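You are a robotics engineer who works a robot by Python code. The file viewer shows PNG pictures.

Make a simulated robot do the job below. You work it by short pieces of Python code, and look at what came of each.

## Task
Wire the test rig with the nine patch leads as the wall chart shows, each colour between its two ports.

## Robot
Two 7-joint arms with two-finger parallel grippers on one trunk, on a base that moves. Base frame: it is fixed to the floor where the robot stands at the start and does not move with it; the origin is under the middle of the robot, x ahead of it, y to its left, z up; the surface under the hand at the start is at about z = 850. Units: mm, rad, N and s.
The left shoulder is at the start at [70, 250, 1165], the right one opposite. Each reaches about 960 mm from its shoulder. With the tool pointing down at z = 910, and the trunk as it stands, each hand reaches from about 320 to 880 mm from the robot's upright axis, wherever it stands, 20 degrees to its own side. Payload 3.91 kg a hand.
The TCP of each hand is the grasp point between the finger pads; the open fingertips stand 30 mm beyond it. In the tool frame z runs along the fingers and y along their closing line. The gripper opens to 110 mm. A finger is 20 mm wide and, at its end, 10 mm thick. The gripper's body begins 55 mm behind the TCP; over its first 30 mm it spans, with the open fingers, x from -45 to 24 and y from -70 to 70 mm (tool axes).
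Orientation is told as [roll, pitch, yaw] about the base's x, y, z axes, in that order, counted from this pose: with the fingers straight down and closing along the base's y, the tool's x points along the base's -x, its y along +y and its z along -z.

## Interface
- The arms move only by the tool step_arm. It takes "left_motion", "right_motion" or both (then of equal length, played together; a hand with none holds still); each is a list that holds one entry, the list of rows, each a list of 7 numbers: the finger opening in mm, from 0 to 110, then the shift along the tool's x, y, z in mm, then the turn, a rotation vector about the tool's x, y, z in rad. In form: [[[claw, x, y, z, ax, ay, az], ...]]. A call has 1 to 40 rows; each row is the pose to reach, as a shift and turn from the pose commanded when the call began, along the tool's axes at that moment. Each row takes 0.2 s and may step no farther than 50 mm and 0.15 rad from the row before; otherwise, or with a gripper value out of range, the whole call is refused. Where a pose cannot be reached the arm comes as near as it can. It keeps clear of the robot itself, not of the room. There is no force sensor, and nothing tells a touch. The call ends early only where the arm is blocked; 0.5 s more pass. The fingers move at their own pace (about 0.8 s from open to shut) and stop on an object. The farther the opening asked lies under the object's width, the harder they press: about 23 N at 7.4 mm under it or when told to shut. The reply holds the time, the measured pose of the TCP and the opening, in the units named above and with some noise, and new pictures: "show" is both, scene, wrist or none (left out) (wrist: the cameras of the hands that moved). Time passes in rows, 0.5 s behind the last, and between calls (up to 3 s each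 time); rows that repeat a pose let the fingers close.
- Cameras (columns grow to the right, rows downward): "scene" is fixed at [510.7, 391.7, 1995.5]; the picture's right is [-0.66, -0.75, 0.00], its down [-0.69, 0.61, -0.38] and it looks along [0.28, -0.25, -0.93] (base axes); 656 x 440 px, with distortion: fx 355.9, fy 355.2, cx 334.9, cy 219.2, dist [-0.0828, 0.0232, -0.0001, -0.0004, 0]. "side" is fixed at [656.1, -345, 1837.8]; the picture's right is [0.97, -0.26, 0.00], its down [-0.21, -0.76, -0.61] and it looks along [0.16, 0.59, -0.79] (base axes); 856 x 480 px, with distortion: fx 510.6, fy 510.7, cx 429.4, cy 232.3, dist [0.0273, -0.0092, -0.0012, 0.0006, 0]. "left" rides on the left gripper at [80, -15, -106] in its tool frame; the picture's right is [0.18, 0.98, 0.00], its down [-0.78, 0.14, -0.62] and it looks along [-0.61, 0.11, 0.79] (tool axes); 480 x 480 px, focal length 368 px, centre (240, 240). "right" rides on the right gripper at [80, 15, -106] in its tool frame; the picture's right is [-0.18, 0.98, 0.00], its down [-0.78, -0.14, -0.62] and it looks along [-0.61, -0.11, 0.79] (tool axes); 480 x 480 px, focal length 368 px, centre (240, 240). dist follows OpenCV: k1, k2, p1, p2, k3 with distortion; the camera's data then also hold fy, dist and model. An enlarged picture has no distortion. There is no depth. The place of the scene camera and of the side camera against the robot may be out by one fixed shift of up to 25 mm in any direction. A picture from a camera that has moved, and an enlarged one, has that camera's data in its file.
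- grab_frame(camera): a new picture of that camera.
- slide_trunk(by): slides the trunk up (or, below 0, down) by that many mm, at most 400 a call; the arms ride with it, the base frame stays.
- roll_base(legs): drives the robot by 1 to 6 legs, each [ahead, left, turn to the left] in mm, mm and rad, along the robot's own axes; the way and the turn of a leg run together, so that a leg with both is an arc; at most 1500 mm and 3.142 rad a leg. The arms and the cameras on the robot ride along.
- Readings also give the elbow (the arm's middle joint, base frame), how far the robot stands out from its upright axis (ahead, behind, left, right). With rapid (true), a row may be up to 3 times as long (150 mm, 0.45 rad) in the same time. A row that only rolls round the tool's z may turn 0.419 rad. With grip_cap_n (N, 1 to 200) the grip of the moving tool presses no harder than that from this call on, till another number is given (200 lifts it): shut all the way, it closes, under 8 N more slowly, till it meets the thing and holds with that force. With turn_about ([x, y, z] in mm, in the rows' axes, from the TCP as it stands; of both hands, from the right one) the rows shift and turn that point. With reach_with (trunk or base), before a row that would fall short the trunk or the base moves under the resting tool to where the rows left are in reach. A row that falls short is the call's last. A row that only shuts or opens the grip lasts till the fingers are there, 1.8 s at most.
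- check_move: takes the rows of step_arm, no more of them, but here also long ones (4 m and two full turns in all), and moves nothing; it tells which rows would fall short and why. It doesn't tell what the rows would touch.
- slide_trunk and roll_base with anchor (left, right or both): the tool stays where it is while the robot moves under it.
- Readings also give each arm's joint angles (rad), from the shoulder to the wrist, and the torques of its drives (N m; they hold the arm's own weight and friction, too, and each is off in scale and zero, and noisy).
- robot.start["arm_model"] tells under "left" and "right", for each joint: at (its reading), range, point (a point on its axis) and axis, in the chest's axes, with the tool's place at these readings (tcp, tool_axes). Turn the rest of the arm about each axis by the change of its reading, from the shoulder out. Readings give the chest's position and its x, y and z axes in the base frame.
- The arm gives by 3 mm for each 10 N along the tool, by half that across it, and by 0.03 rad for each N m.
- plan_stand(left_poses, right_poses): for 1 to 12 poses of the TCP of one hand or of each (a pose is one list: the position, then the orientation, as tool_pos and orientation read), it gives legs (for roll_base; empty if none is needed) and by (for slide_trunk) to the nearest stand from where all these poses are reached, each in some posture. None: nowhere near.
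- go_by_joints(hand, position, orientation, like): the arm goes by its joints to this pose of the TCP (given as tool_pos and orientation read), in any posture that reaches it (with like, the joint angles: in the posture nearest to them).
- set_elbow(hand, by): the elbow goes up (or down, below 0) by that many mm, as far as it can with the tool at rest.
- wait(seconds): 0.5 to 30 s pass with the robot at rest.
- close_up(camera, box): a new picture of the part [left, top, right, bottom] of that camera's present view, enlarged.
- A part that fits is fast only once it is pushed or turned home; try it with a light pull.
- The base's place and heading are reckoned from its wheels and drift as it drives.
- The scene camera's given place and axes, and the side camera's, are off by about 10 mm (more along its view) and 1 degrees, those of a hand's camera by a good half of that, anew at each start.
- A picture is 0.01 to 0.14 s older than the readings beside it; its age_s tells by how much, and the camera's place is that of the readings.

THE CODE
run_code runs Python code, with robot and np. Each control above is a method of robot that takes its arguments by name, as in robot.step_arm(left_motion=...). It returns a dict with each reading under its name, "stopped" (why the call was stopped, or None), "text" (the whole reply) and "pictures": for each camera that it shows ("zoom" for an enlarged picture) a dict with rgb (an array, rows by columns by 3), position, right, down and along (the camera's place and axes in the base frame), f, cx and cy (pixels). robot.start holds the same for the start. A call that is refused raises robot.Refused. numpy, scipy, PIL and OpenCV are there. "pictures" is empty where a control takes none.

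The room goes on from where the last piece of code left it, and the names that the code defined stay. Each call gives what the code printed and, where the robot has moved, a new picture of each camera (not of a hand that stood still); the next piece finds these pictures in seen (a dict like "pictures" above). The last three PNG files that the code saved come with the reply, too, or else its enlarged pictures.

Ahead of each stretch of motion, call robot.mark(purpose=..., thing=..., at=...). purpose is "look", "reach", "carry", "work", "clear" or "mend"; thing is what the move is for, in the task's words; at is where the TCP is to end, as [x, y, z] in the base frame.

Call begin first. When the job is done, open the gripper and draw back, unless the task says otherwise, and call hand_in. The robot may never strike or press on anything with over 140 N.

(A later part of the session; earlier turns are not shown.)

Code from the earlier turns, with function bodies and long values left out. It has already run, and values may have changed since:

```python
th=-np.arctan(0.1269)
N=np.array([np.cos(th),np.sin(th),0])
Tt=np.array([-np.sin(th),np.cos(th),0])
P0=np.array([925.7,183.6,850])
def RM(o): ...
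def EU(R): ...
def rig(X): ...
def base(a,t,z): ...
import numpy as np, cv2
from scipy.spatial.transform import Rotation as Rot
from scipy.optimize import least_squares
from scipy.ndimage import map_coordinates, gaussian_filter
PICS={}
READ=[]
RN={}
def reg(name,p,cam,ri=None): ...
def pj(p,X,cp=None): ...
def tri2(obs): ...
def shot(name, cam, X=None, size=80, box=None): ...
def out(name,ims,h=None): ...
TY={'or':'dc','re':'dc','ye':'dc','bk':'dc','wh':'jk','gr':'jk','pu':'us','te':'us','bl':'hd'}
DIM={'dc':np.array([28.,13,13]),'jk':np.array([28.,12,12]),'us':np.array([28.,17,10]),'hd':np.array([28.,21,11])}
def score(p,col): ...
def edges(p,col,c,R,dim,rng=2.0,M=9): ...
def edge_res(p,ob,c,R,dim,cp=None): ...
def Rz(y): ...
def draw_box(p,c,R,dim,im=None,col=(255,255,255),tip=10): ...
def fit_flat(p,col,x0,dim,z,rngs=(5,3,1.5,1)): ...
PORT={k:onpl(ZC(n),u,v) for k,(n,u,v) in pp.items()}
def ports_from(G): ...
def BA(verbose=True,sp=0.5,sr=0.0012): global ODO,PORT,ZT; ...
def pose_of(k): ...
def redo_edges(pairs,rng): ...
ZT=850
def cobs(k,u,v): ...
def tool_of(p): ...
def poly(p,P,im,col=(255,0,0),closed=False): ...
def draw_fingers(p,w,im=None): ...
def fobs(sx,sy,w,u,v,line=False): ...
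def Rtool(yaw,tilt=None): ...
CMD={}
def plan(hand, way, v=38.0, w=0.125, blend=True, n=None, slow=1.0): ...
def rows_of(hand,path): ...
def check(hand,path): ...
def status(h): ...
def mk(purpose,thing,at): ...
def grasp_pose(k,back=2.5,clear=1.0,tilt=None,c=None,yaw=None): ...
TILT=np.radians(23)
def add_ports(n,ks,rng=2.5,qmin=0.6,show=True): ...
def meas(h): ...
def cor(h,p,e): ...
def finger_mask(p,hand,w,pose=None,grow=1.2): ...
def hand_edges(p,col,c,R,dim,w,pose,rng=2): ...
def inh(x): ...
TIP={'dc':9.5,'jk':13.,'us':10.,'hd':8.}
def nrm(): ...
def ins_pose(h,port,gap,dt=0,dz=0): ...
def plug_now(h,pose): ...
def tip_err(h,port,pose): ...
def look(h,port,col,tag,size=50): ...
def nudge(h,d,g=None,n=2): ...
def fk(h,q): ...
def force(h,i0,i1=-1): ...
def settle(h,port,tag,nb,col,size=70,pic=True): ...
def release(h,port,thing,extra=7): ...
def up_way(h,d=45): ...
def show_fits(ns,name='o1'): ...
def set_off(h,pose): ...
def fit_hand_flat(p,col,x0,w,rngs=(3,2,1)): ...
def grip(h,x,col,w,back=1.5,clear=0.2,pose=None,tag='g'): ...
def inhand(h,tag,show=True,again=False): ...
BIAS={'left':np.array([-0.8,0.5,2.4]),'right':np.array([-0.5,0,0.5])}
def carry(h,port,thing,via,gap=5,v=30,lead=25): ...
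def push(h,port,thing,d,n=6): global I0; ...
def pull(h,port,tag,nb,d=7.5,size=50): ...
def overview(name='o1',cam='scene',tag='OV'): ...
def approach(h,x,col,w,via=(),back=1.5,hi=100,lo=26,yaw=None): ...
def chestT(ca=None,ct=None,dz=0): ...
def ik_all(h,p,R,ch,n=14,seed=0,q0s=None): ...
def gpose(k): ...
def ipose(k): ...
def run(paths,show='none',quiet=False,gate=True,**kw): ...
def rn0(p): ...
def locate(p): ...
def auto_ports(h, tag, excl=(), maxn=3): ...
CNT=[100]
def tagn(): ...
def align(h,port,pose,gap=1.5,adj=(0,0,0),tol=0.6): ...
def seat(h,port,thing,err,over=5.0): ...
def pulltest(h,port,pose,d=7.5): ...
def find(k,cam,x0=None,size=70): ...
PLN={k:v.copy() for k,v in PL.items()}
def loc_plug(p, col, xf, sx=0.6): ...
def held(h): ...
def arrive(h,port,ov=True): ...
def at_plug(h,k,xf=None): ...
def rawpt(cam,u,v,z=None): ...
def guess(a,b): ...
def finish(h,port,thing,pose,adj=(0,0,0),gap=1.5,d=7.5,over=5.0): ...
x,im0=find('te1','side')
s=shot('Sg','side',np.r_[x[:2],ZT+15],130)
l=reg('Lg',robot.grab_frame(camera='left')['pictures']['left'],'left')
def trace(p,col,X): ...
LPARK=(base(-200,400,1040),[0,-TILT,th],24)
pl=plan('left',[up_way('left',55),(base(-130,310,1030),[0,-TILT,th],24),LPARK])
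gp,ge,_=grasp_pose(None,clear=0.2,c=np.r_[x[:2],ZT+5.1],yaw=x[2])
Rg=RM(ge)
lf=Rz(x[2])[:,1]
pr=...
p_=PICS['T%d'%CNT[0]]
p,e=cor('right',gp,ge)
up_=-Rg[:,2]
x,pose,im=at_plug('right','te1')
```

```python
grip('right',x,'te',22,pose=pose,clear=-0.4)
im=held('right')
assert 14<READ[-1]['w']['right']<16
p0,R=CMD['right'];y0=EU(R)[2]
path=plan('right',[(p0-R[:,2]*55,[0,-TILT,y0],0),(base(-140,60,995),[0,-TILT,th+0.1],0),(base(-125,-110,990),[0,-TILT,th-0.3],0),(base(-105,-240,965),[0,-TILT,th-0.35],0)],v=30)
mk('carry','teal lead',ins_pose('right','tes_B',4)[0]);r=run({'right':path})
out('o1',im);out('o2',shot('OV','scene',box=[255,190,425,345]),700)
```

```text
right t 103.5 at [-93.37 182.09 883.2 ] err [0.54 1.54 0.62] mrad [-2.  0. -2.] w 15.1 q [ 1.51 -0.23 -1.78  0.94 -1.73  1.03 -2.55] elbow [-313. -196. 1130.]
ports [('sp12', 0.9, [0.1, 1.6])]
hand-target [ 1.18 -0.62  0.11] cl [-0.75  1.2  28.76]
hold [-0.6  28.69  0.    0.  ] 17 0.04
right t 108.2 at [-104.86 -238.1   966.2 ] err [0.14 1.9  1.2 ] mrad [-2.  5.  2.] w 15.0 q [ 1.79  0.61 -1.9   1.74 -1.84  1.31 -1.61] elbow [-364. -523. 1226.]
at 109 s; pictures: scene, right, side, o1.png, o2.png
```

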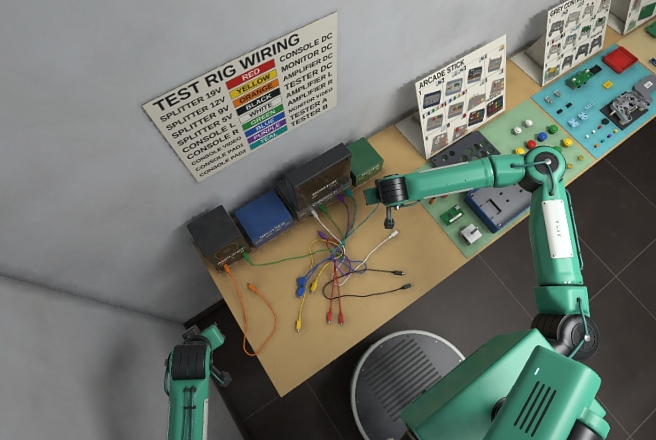

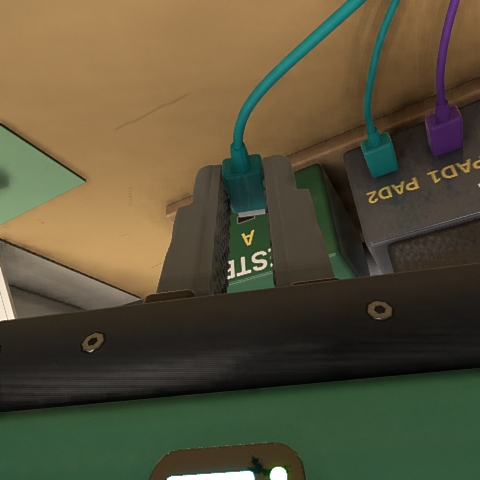

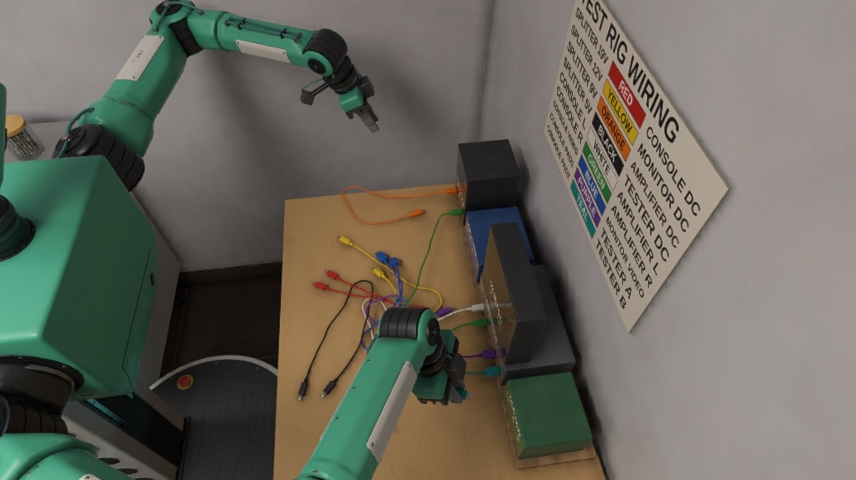

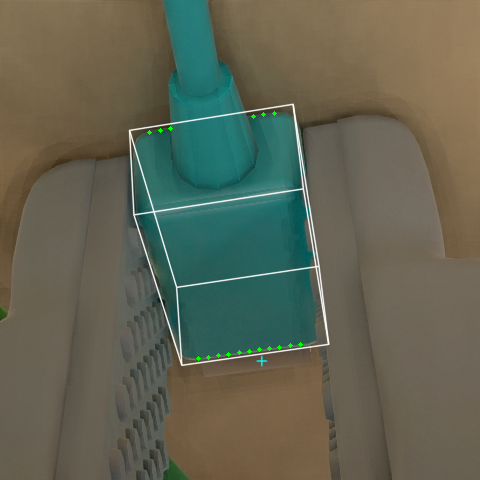

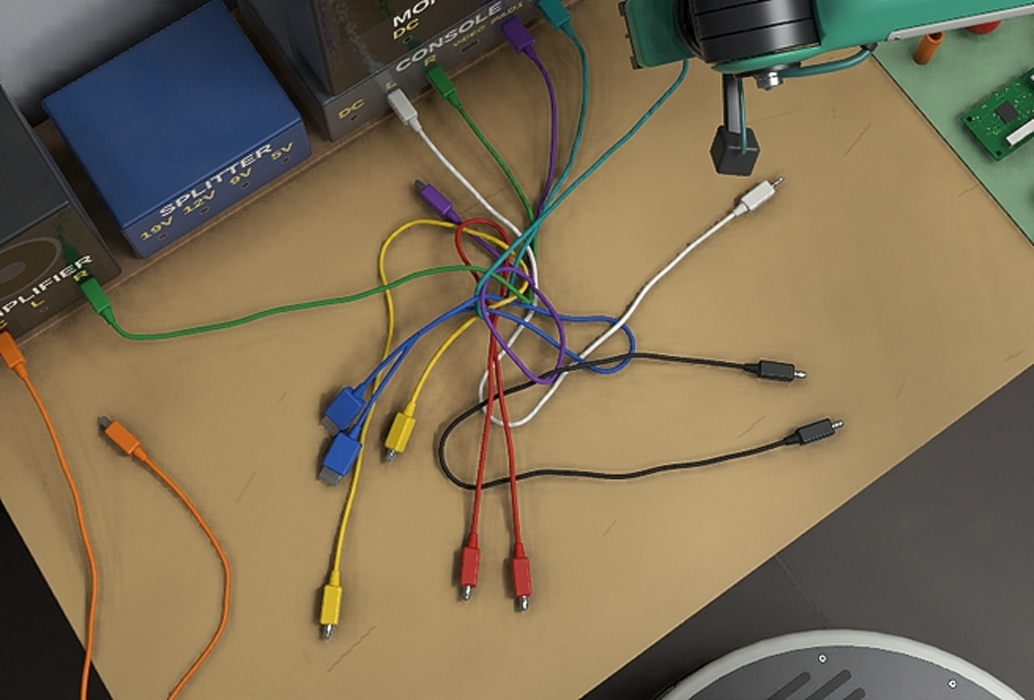

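```python
BIAS['right']=np.array([0.3,1.6,0.3])
y0=EU(CMD['right'][1])[2]
path,ip=carry('right','tes_B','teal lead',[(base(-86,-305,930),th-0.08)],gap=4,lead=22,v=25)
r=run({'right':path})
pose=arrive('right','tes_B')
```

```text
right t 111.0 at [ -40.6  -323.48  916.5 ] err [-0.58  0.16  1.99] mrad [-3.  5. -5.] w 15.0 q [ 1.7   0.73 -1.94  1.54 -1.79  1.02 -2.23] elbow [-386. -560. 1195.]
ports [('tes_DC', 0.9, [0.3, 0.9])]
tip err [-4.76 -1.13  0.82] [-0.2   0.3  -0.23]
true-cmd [-0.32  0.69  1.29]
at 111 s; pictures: scene, right, side, o1.png, o2.png
```

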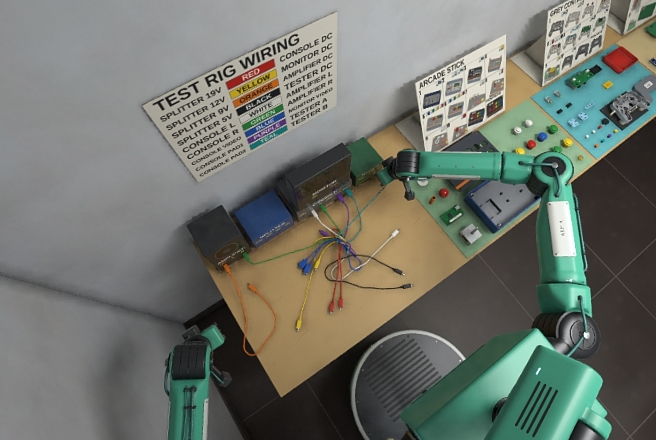

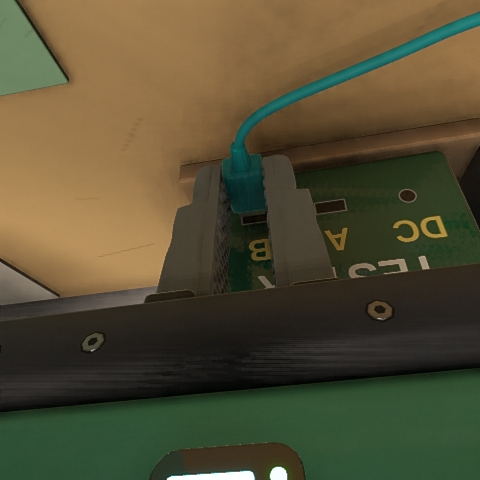

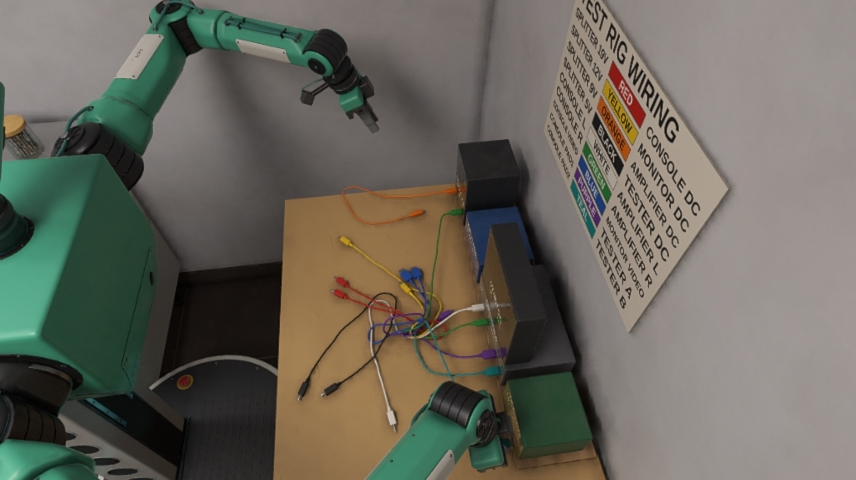

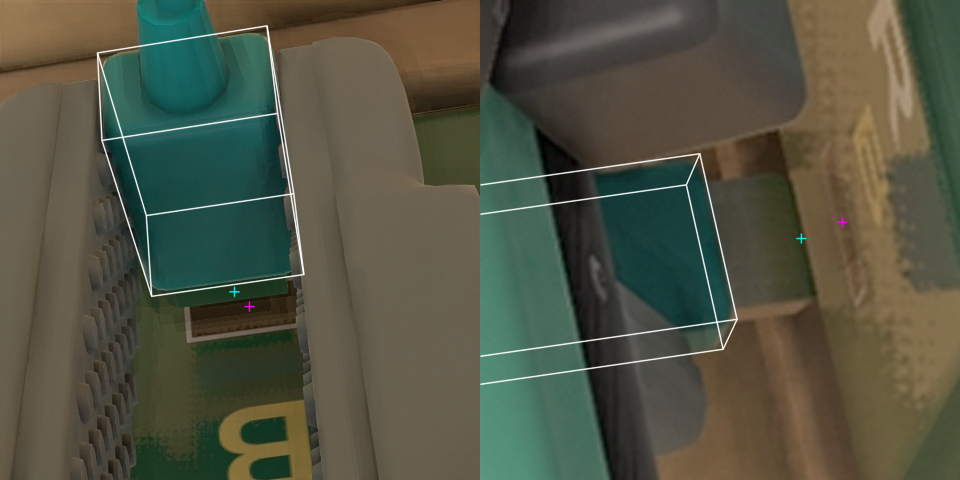

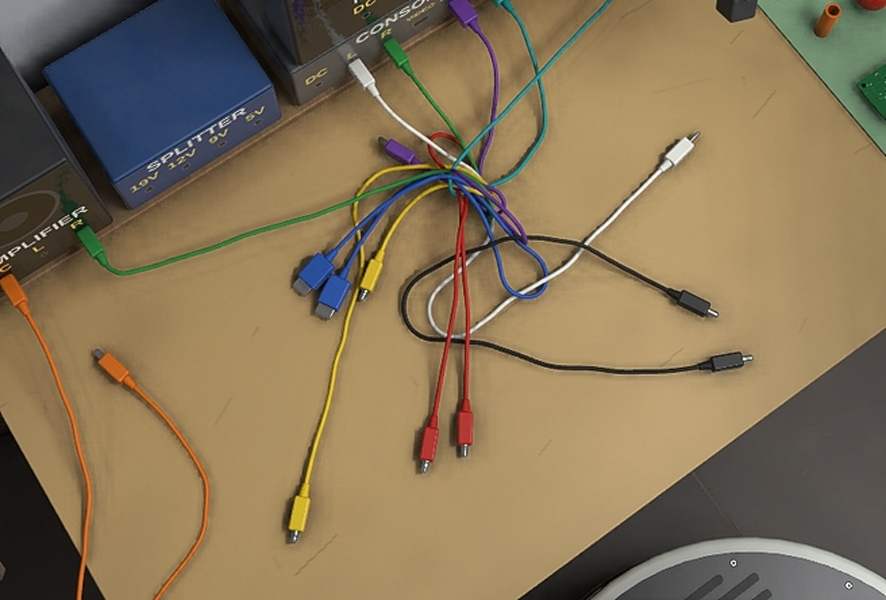

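```python
print(finish('right','tes_B','teal lead',pose,adj=(0,-0.3,-0.3)))
out('o2',[shot('K1','side',base(-120,-20,860),130)],700);out('o3',[shot('K2','scene',base(-120,-20,860),130)],700)
```

```text
ports [('tes_DC', 0.91, [0.7, 0.3])]
at mouth [-1.33 -0.   -0.8 ]
right t 113.2 at [ -26.35 -321.37  914.4 ] err [-4.92  0.76 -0.39] mrad [-3. 14.  0.] w 15.0 q [ 1.68  0.69 -1.93  1.47 -1.76  1.03 -2.27] elbow [-376. -549. 1190.]
force [11.37  3.83 -0.18]
ports [('tes_DC', 0.9, [0.6, -0.3])]
tip err [ 9.34  0.52 -0.29] [-0.24  0.77  0.01]
true-cmd [-4.6   0.77  0.18]
ports [('tes_DC', 0.91, [0.6, -0.4])]
pull force [-3.17  2.17  0.48] depth 9.3 -> 9.2 true-cmd [ 2.36  0.63 -0.1 ]
True
at 114 s; pictures: scene, right, side, o1.png, o2.png, o3.png
```

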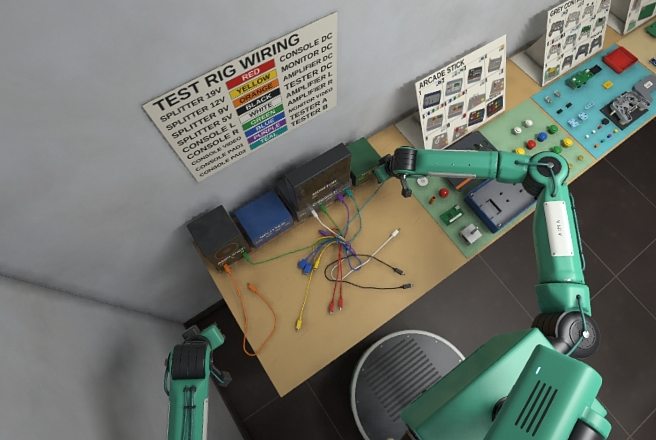

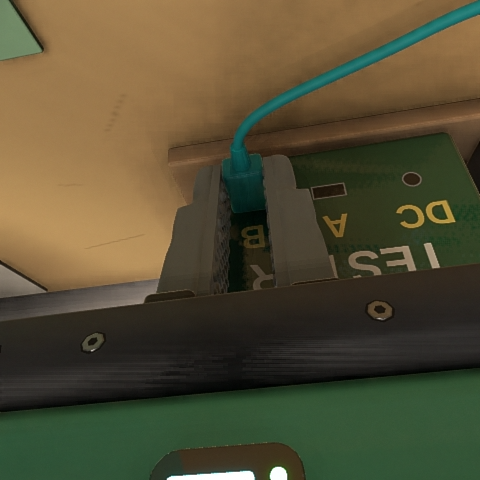

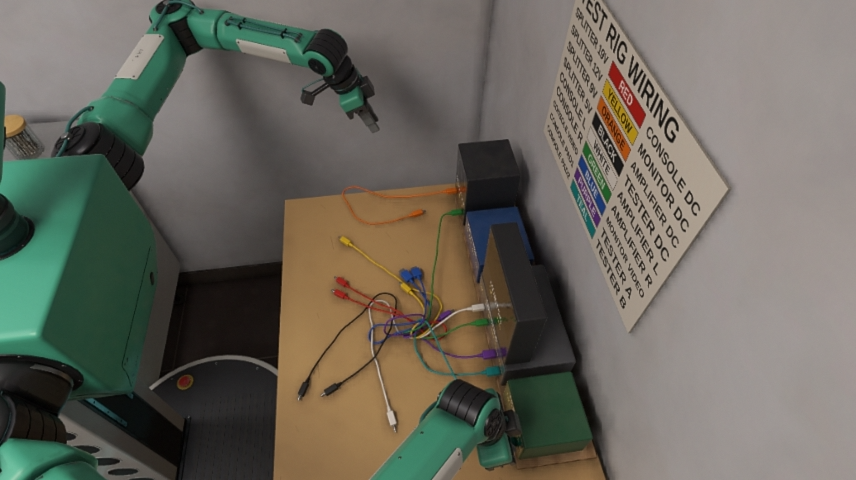

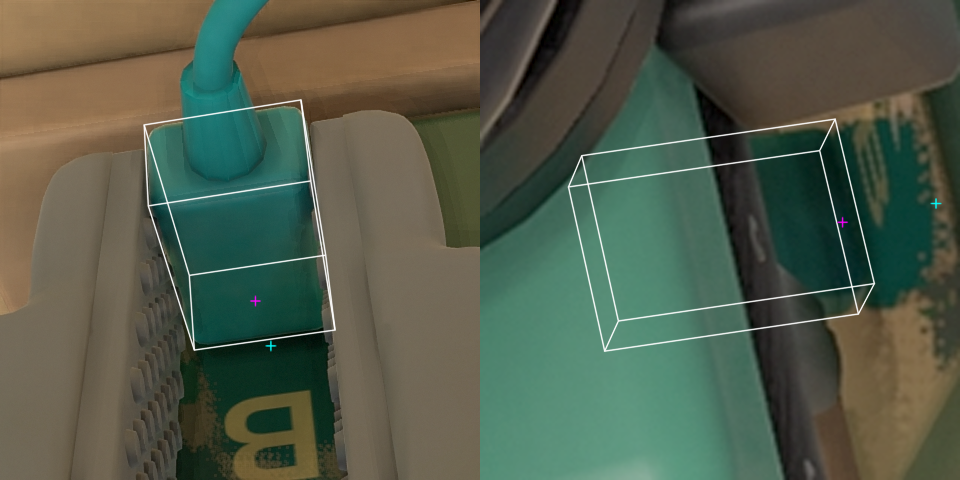

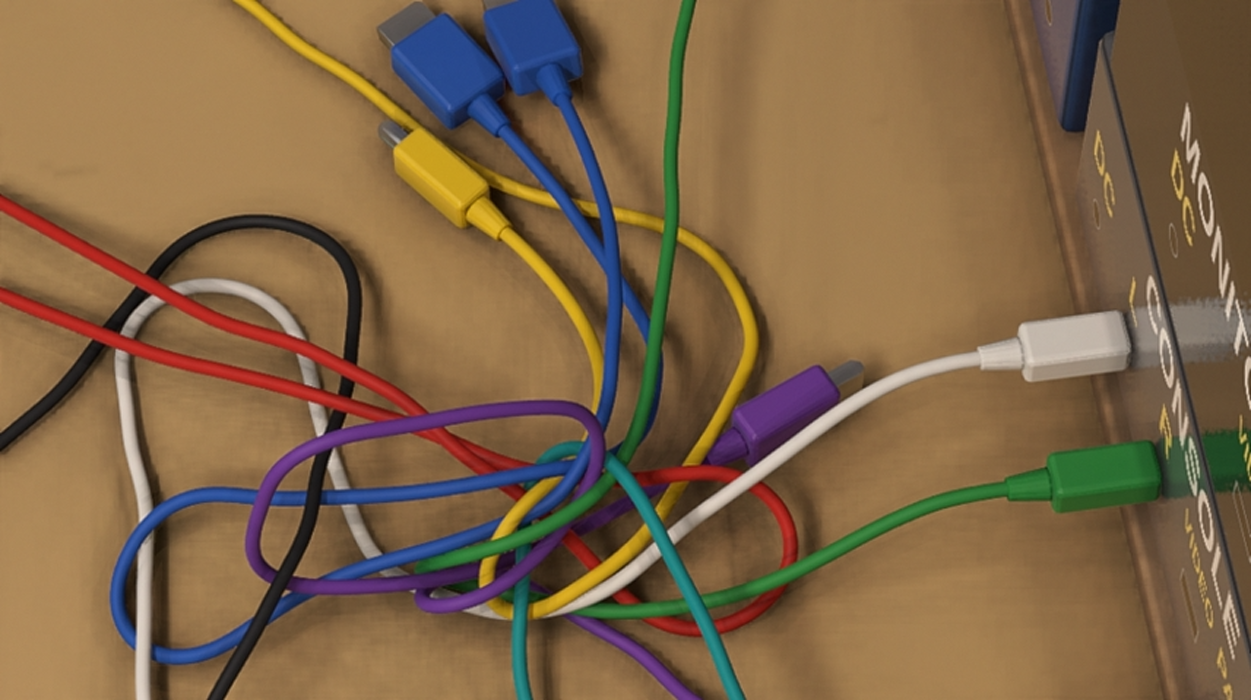

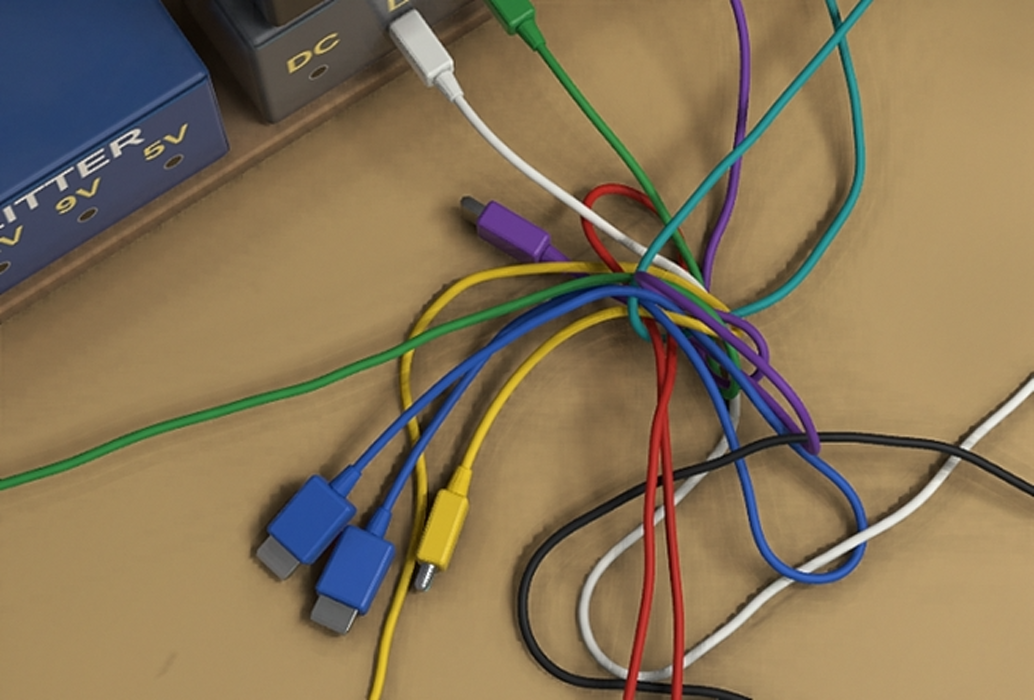

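```python
def pose6(x): return x[:3],Rot.from_euler('xyz',x[3:]).as_matrix()
def crop(p,X,r=70,k=3):
    u,v=pj(p,X);u=int(np.clip(u,r,p['rgb'].shape[1]-r));v=int(np.clip(v,r,p['rgb'].shape[0]-r))
    q={a:b for a,b in p.items() if not a.startswith('sc')};q['rgb']=cv2.resize(p['rgb'][v-r:v+r,u-r:u+r],None,fx=k,fy=k,interpolation=cv2.INTER_CUBIC);q['f']=p['f']*k;q['cx']=(p['cx']-u+r)*k;q['cy']=(p['cy']-v+r)*k;return q
def fit6(ps,col,x0,rngs=(3,2,1.2,0.8),prior=(5,5,5,.5,.3,.5)):
    x=np.array(x0,float);dim=DIM[TY[col]]
    def eg(p,x,rg):
        if p['cam'] in('left','right'): return hand_edges(p,col,*pose6(x),dim,READ[p['ri']]['w'][p['cam']],tool_of(p),rg)
        return edges(p,col,*pose6(x),dim,rg,M=20)
    for rg in rngs:
        obs=[(p,eg(p,x,rg)) for p in ps]
        s=least_squares(lambda y:np.concatenate([edge_res(p,ob,*pose6(y),dim)/(0.7 if p['cam'] in('scene','side') else 1.5) for p,ob in obs if len(ob)]+[(y-x0)/prior]),x,loss='cauchy',x_scale=[1,1,1,.05,.05,.05]);x=s.x
    ims=[]
    for p,ob in obs:
        q=crop(p,x[:3],70,3) if p['cam'] in('scene','side') else p
        im=np.clip(255*(q['rgb']/255.)**0.75,0,255).astype(np.uint8);ims.append(draw_box(q,*pose6(x),dim,im,tip=TIP[TY[col]]))
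    print(col,rig(x[:3]),'roll pitch yaw',np.degrees(x[3:]-[0,0,th]).round(1),[len(o) for _,o in obs],np.median(abs(s.fun)).round(2),'above bench',(x[2]-ZT).round(1));return x,ims
K1,K2=PICS['K1'],PICS['K2'];k1=479/700;k2=444/700
def g6(c1,c2,t1,t2,roll=0):
    c,e=tri2([('K1',c1[0]*k1,c1[1]*k1),('K2',c2[0]*k2,c2[1]*k2)]);t,e2=tri2([('K1',t1[0]*k1,t1[1]*k1),('K2',t2[0]*k2,t2[1]*k2)]);d=t-c
    return np.r_[c,roll,-np.arctan2(d[2],np.hypot(*d[:2])),np.arctan2(d[1],d[0])]
X6={};ims=[]
for k,g in {'blA':g6((533,42),(310,518),(505,-12),(270,565)),'blB':g6((447,72),(360,572),(400,15),(328,622)),'ye2':g6((440,178),(443,528),(384,126),(423,585)),'pu1':g6((785,412),(513,233),(858,368),(465,204),np.pi/2)}.items():
    X6[k],im=fit6([K1,K2],k[:2],g);ims.append(np.vstack(im))
out('o1',ims)
```

```text
bl [-131.63   71.7   859.93] roll pitch yaw [  3.6  16.1 103. ] [35, 54] 0.31 above bench 8.6
bl [-154.03   68.04  857.49] roll pitch yaw [  3.7   4.1 120.8] [52, 55] 0.44 above bench 6.1
ye [-158.49   36.39  856.74] roll pitch yaw [  1.5   0.9 127.2] [35, 31] 0.37 above bench 5.4
pu [-83.95 -43.53 859.5 ] roll pitch yaw [89.   2.3 23.9] [32, 45] 0.18 above bench 8.1
at 114 s; pictures: o1.png
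```

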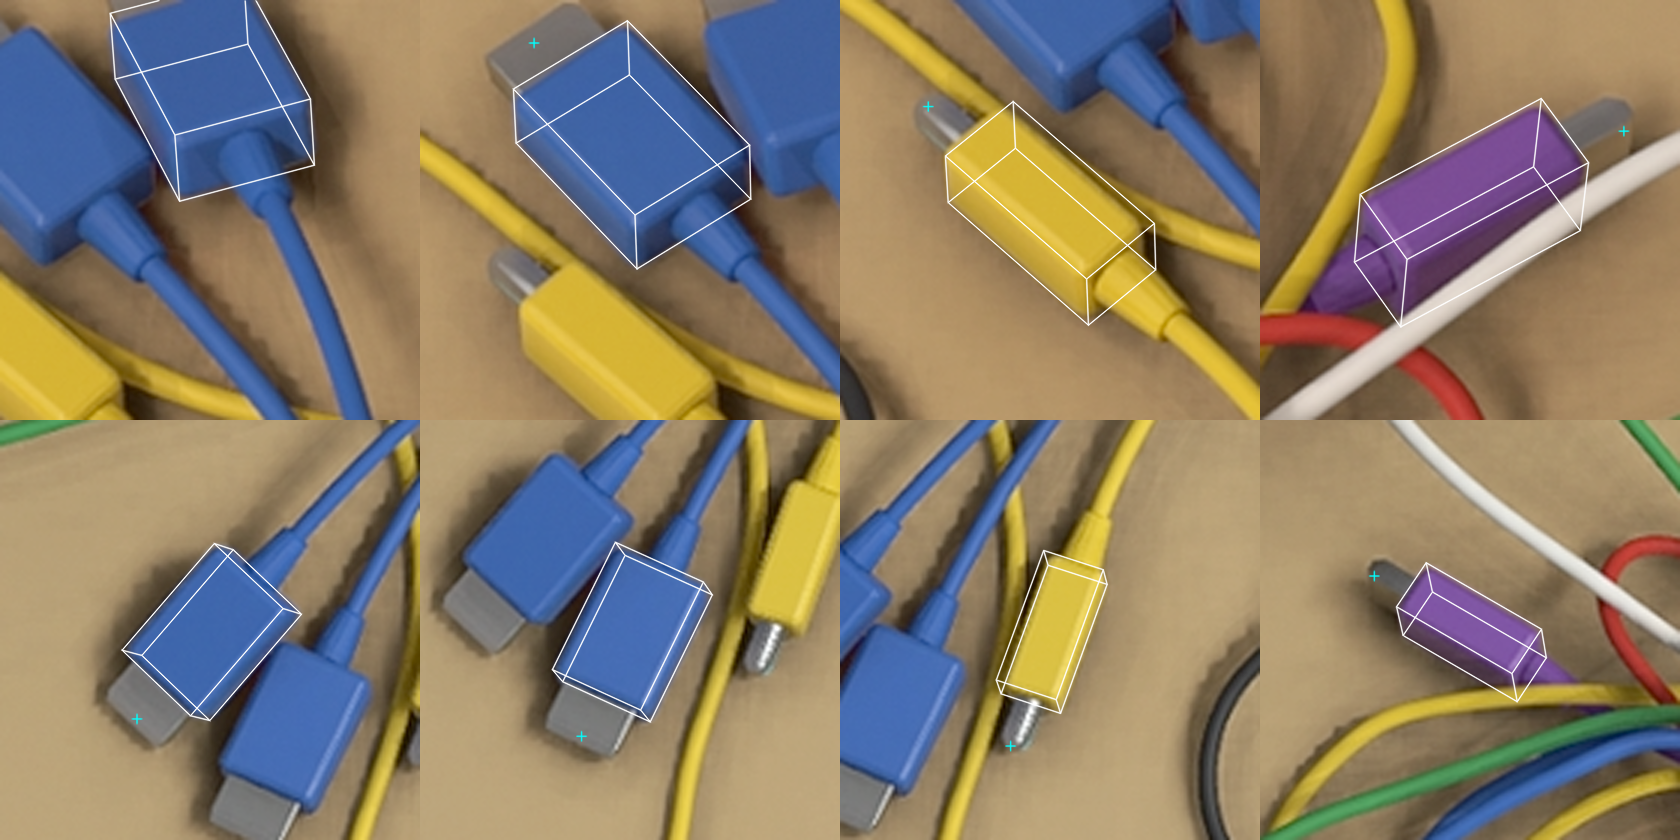

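```python
TIP['hd']=9.5
def gpose6(x,rel=None,back=1.5,depth=28.8):
    c,R=pose6(x); tl=(TILT if rel is None else rel)-x[4]; e=np.array([0,-tl,x[5]]); Rg=RM(e)
    return c-Rz(x[5])[:,0]*back-Rg[:,2]*depth,e
ch=chestT()
T_={'blA':gpose6(X6['blA'],np.radians(28)),'blB':gpose6(X6['blB']),'ye2':gpose6(X6['ye2']),'red':gpose6(np.r_[base(-300,45,856),0,0,th+np.radians(145)]),'ye1':gpose6(np.r_[base(-290,190,856),0,0,th+np.radians(140)]),'pu1':gpose6(X6['pu1']),'bk':gpose6(np.r_[base(-325,-170,856),0,0,th+np.radians(-125)])}
T_={k:(p,RM(e)) for k,(p,e) in T_.items()};T_.update({k:ipose(k) for k in('con_V','mon_V','sp19','sp12','tes_A')})
for nm,h,q0 in[('left +','left',[1.7,0.5,-1.9,1.6,1.4,-1.4,2.5]),('left -','left',[1.7,0.5,-1.9,1.6,1.4,-1.4,-2.5]),('left flip','left',[1.7,0.5,-1.9,1.6,-1.7,1.4,-0.5]),('right flip','right',[1.6,0.1,-1.8,1.3,1.4,-1.3,-0.3]),('right +','right',[1.6,0.1,-1.8,1.3,-1.7,1.3,2.3])]:
    print(nm)
    for k,(p,R) in T_.items():
        if nm in('left -','right +') and k in PORT: continue
        s=ik_all(h,p,R,ch,q0s=[q0]); print('  ',k,[(a,b.round(1).tolist(),c.round(0).tolist()) for a,b,c in s[:1]])
out('o1',np.zeros((8,8,3)))
```

```text
left +
   blA [(0.16, [1.7, 0.4, -2.0, 1.4, 1.7, -1.4, 2.8], [-318.0, 313.0, 1202.0])]
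   blB [(0.0, [1.9, 0.1, -2.5, 1.4, 2.2, -1.2, 3.0], [-319.0, 218.0, 1291.0])]
   ye2 []
   red []
   ye1 []
   pu1 [(0.61, [1.5, 0.2, -1.8, 1.4, 1.2, -1.4, 1.7], [-303.0, 256.0, 1141.0])]
   bk []
   con_V [(0.46, [1.5, 0.1, -1.7, 1.1, 1.2, -1.3, 1.1], [-298.0, 193.0, 1132.0])]
   mon_V [(0.42, [1.6, 0.0, -1.7, 1.1, 1.3, -1.3, 1.1], [-297.0, 178.0, 1187.0])]
   sp19 [(0.61, [1.7, 0.6, -2.0, 1.5, 1.4, -1.0, 1.0], [-358.0, 399.0, 1198.0])]
   sp12 [(0.55, [1.7, 0.5, -2.0, 1.5, 1.4, -1.0, 1.0], [-344.0, 371.0, 1212.0])]
   tes_A []
left -
   blA []
   blB []
   ye2 []
   red [(0.46, [1.6, 0.4, -1.9, 1.8, 1.8, -1.5, -2.4], [-323.0, 333.0, 1178.0])]
   ye1 [(0.27, [1.7, 0.7, -2.0, 1.9, 1.7, -1.6, -2.7], [-386.0, 440.0, 1188.0])]
   pu1 []
   bk [(0.5, [1.1, 0.2, -1.3, 1.8, 1.4, -1.5, -0.7], [-346.0, 256.0, 979.0])]
left flip
   blA [(0.56, [1.7, 0.4, -1.9, 1.4, -1.5, 1.4, -0.3], [-319.0, 318.0, 1188.0])]
   blB [(0.48, [1.7, 0.3, -2.0, 1.4, -1.4, 1.5, -0.0], [-312.0, 292.0, 1197.0])]
   ye2 [(0.44, [1.7, 0.2, -2.0, 1.3, -1.3, 1.6, 0.1], [-303.0, 253.0, 1196.0])]
   red [(0.53, [1.7, 0.4, -2.0, 1.8, -1.3, 1.5, 0.7], [-322.0, 325.0, 1199.0])]
   ye1 [(0.46, [1.7, 0.7, -2.0, 1.9, -1.4, 1.5, 0.4], [-384.0, 437.0, 1199.0])]
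   pu1 [(0.61, [1.6, 0.2, -1.8, 1.4, -1.9, 1.4, -1.4], [-302.0, 253.0, 1156.0])]
   bk [(0.49, [1.8, 0.1, -2.1, 1.8, -1.1, 0.8, 2.3], [-305.0, 226.0, 1234.0])]
   con_V [(0.45, [1.6, 0.0, -1.8, 1.1, -1.8, 1.2, -2.0], [-296.0, 189.0, 1162.0])]
   mon_V [(0.42, [1.7, 0.0, -1.7, 1.1, -1.8, 1.3, -2.0], [-298.0, 177.0, 1197.0])]
   sp19 [(0.31, [1.9, 0.5, -2.3, 1.5, -1.6, 0.8, -2.1], [-353.0, 371.0, 1256.0])]
   sp12 [(0.33, [1.9, 0.4, -2.2, 1.5, -1.6, 0.9, -2.1], [-341.0, 347.0, 1256.0])]
   tes_A []
right flip
   blA [(0.42, [1.5, 0.0, -1.7, 1.1, 1.6, -1.3, -0.7], [-298.0, -297.0, 1118.0])]
   blB [(0.46, [1.4, 0.1, -1.6, 1.2, 1.8, -1.3, -1.1], [-298.0, -314.0, 1111.0])]
   ye2 [(0.53, [1.4, 0.1, -1.7, 1.2, 1.9, -1.3, -1.2], [-299.0, -343.0, 1111.0])]
   red [(0.59, [1.4, 0.2, -1.7, 1.6, 1.8, -1.3, -1.2], [-302.0, -364.0, 1110.0])]
   ye1 [(0.24, [1.4, -0.2, -1.6, 1.2, 1.8, -1.3, -1.1], [-312.0, -225.0, 1086.0])]
   pu1 [(0.7, [1.4, 0.3, -1.6, 1.5, 1.2, -1.2, 0.8], [-311.0, -409.0, 1105.0])]
   bk [(0.36, [1.7, 0.4, -2.0, 1.9, 1.8, -1.5, -2.6], [-318.0, -439.0, 1197.0])]
   con_V [(0.74, [1.5, 0.3, -1.7, 1.4, 1.2, -1.2, 1.1], [-312.0, -422.0, 1138.0])]
   mon_V [(0.7, [1.6, 0.4, -1.7, 1.4, 1.3, -1.3, 1.1], [-317.0, -439.0, 1185.0])]
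   sp19 [(0.0, [1.5, -0.4, -1.6, 0.5, 1.1, -1.3, 1.0], [-337.0, -136.0, 1119.0])]
   sp12 [(0.14, [1.5, -0.3, -1.6, 0.7, 1.1, -1.3, 1.1], [-317.0, -187.0, 1118.0])]
   tes_A [(0.85, [1.5, 0.7, -1.7, 1.5, 1.2, -1.2, 0.9], [-367.0, -540.0, 1147.0])]
right +
   blA [(0.42, [1.5, 0.0, -1.7, 1.1, -1.5, 1.3, 2.4], [-297.0, -296.0, 1124.0])]
   blB [(0.46, [1.5, 0.1, -1.7, 1.2, -1.3, 1.3, 2.1], [-298.0, -314.0, 1114.0])]
   ye2 [(0.53, [1.5, 0.1, -1.7, 1.2, -1.3, 1.3, 1.9], [-299.0, -343.0, 1117.0])]
   red [(0.59, [1.5, 0.2, -1.7, 1.6, -1.3, 1.3, 1.9], [-301.0, -363.0, 1116.0])]
   ye1 [(0.24, [1.4, -0.2, -1.6, 1.2, -1.4, 1.3, 2.0], [-311.0, -225.0, 1087.0])]
   pu1 []
   bk [(0.51, [1.7, 0.4, -2.0, 1.9, -1.4, 1.5, 0.5], [-318.0, -434.0, 1210.0])]
at 114 s; pictures: o1.png
```

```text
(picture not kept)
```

```python
x,im0=find('bk1','scene',guess(rawpt('scene',398,272),rawpt('scene',405,276)))
x_,im1=find('bk1','side',x);out('o2',[im0,im1])
assert np.linalg.norm(x[:2]-x_[:2])<2.5
PLN['bk1']=(x+x_)/2
release('right','tes_B','teal lead')
path,gp=approach('right',PLN['bk1'],'bk',24,via=[up_way('right',50)],hi=90)
mk('reach','black lead',gp);r=run({'right':path})
x,pose,im=at_plug('right','bk1');out('o1',im)
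```

```text
bk [-327.93 -171.84  856.56] yaw -153.1 moved [-0.91 -3.04] n 47 res 0.92
bk [-327.76 -171.38  856.56] yaw -152.9 moved [0.22 0.43] n 30 res 0.16
right t 120.8 at [-306.66 -161.09  908.6 ] err [0.76 0.12 1.58] mrad [-1.  1.  2.] w 23.1 q [ 1.66  0.48 -1.87  1.87 -1.26  1.55  0.86] elbow [-332. -473. 1183.]
bk [-326.57 -170.19  856.56] yaw -154.1 moved [1.45 1.24] n 38 res 0.39
plug [-327.57 -171.02  856.56] -153.9 rn [ 0.25 -0.67  0.58] true-cmd [-0.04 -0.24  2.23]
at 121 s; pictures: scene, right, side, o2.png, o1.png
```

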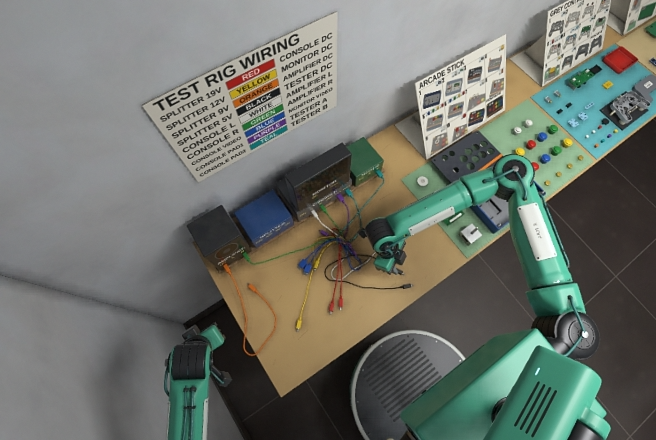

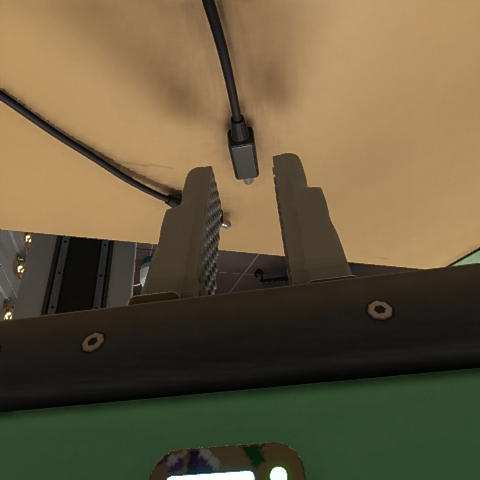

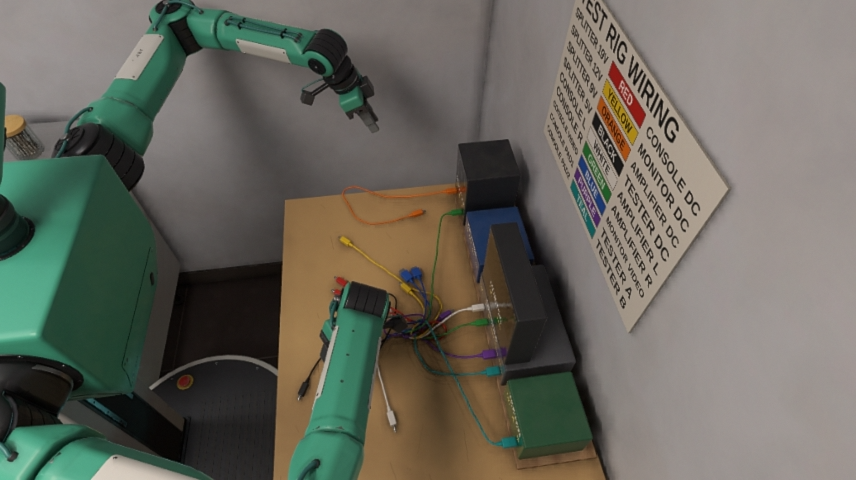

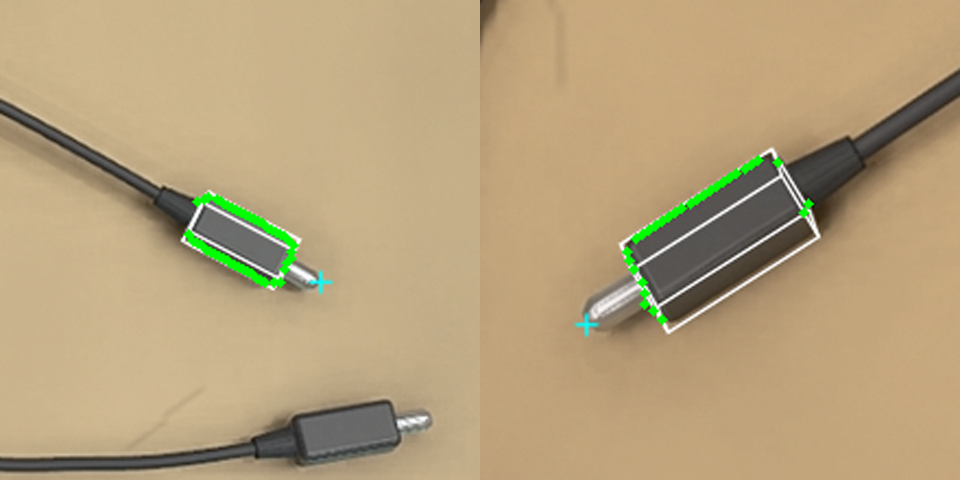

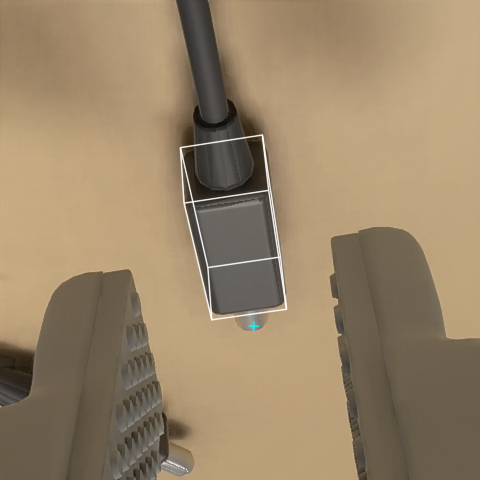

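```python
print([rig(rawpt('side',u,v,886)).round(0) for u,v in[(490,441),(478,424),(465,400),(452,375)]])
grip('right',x,'bk',22,pose=pose,clear=-0.4)
im=held('right');out('o3',im)
assert 10<READ[-1]['w']['right']<12
BIAS['right']=np.array([0.,1.0,0.5])
p0,R=CMD['right'];y0=EU(R)[2];print(y0)
path,ip=carry('right','tes_DC','black lead',[(p0+[0,0,55],y0+0.1),(base(-210,-205,990),th-1.35),(base(-110,-245,975),th-0.4),(base(-66,-252,945),th)],gap=4,lead=12)
mk('carry','black lead',ip);print(len(path));r=run({'right':path})
pose=arrive('right','tes_DC')
```

```text
[array([ -47., -314.,  886.]), array([ -63., -282.,  886.]), array([ -78., -236.,  886.]), array([ -94., -185.,  886.])]
right t 122.4 at [-316.29 -164.63  882.3 ] err [0.01 0.64 2.04] mrad [1. 0. 6.] w 10.7 q [ 1.62  0.48 -1.9   1.88 -1.31  1.51  0.89] elbow [-335. -480. 1169.]
ports []
hand-target [ 0.2   1.18 -0.3 ] cl [-2.18  0.99 28.75]
hold [-1.89 29.21 -0.   -0.  ] 8 0.39
-2.814393063423087
28
right t 128.3 at [ -43.15 -253.35  914.6 ] err [-1.36 -0.21  0.27] mrad [-2. -1. -1.] w 10.7 q [ 1.66  0.61 -1.88  1.54 -1.85  1.09 -2.1 ] elbow [-359. -522. 1184.]
ports []
tip err [-5.16 -0.9  -0.28] [-0.2  -0.09 -0.1 ]
true-cmd [-1.2   0.25  0.16]
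at 128 s; pictures: scene, right, side, o3.png, o1.png, o2.png
```

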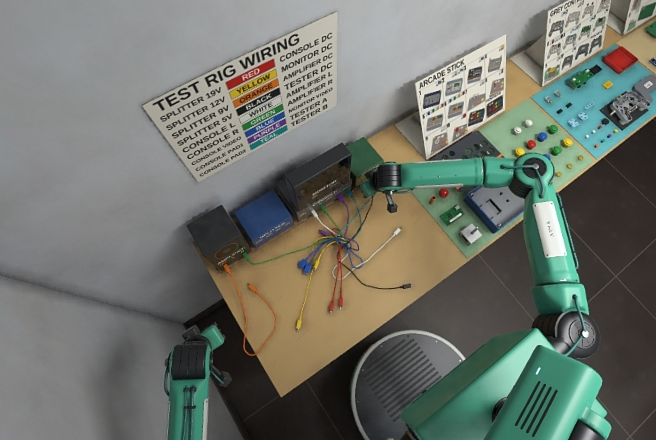

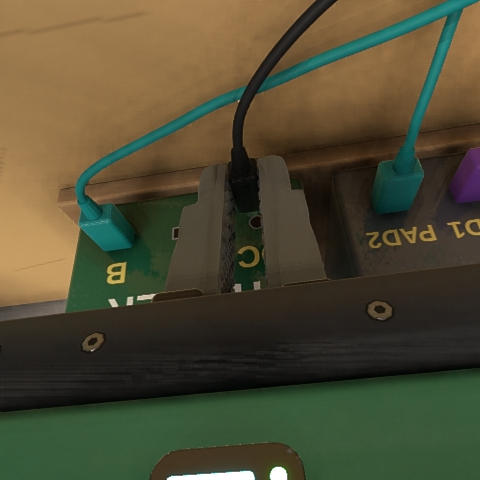

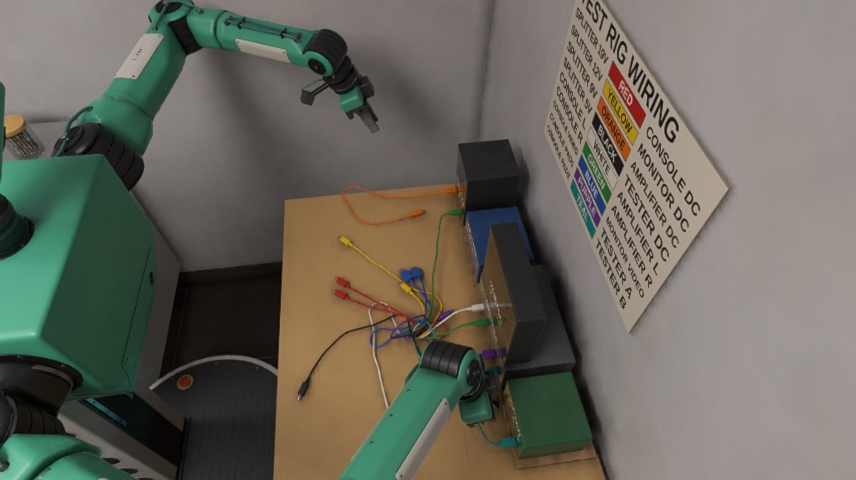

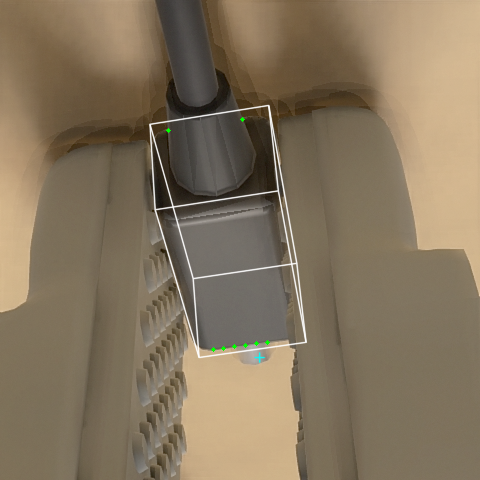

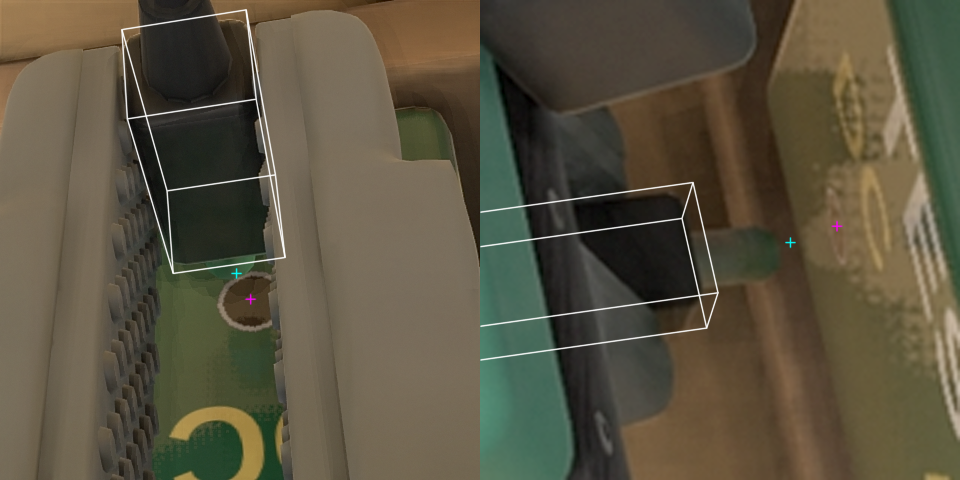

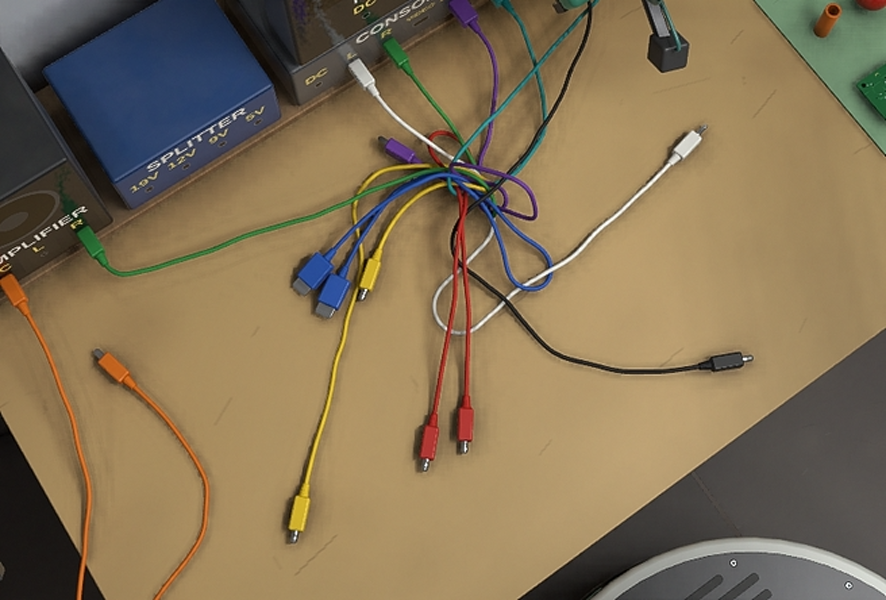

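```python
run({'right':nudge('right',[4.3,1.9,-0.1],n=2)},quiet=True)
pose=arrive('right','tes_DC',ov=False)
```

```text
ports []
tip err [0.08 0.57 0.3 ] [-0.24 -0.12 -0.15]
true-cmd [-0.27 -0.13  0.82]
at 129 s; pictures: scene, right, side, o1.png
```

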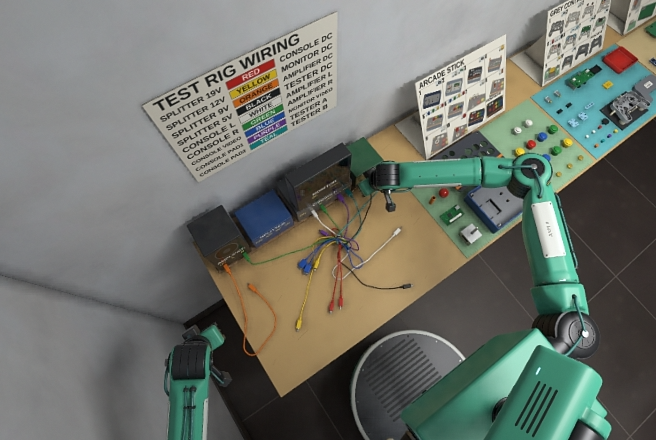

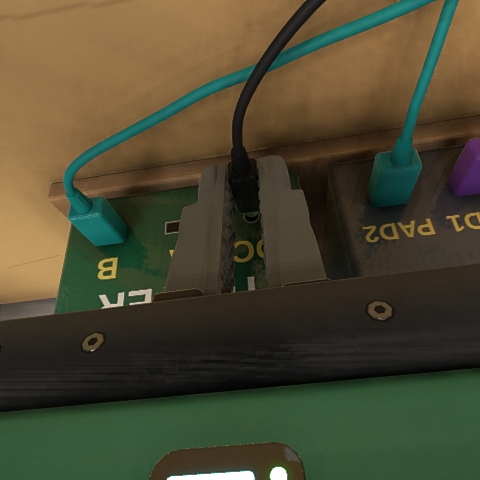

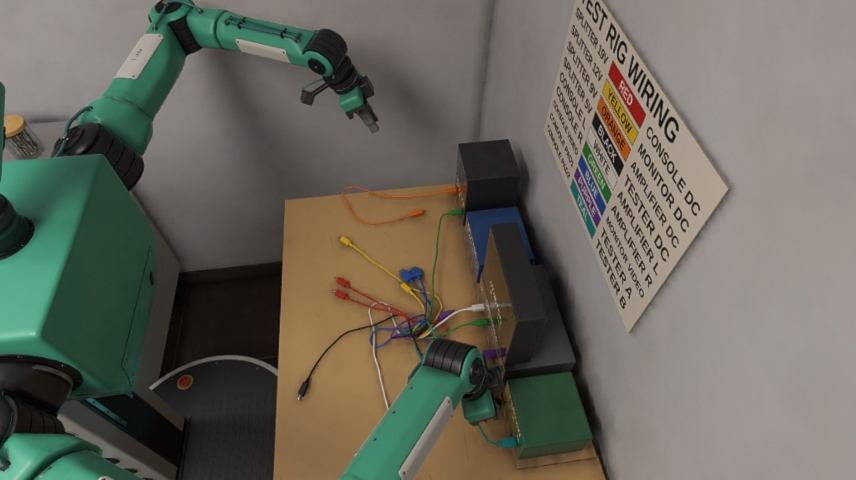

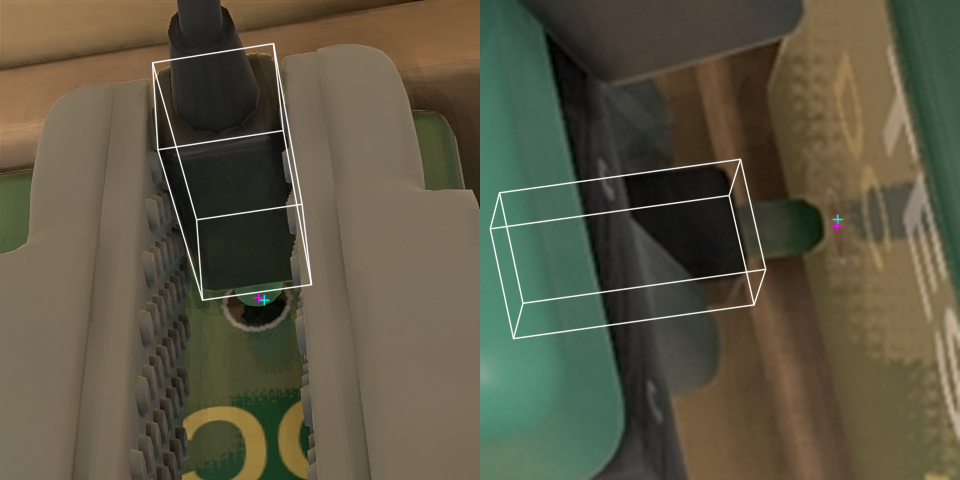

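```python
pose=seat('right','tes_DC','black lead',np.array([-1.6,0.2,0.1]))
if tip_err('right','tes_DC',pose)[0][0]>8: print(pulltest('right','tes_DC',pose,7.5))
```

```text
right t 130.6 at [ -27.19 -252.03  914.3 ] err [-5.8  -0.67  0.17] mrad [-1. 13. -2.] w 10.7 q [ 1.64  0.58 -1.86  1.46 -1.81  1.09 -2.17] elbow [-354. -514. 1180.]
force [13.47  2.35  0.59]
ports []
tip err [10.63  0.41 -0.45] [-0.11  0.75 -0.02]
true-cmd [-5.42 -0.25  0.71]
ports []
pull force [-2.32  2.61 -0.74] depth 10.6 -> 10.6 true-cmd [ 1.68 -0.42 -0.1 ]
True
at 131 s; pictures: scene, right, side, o1.png
```

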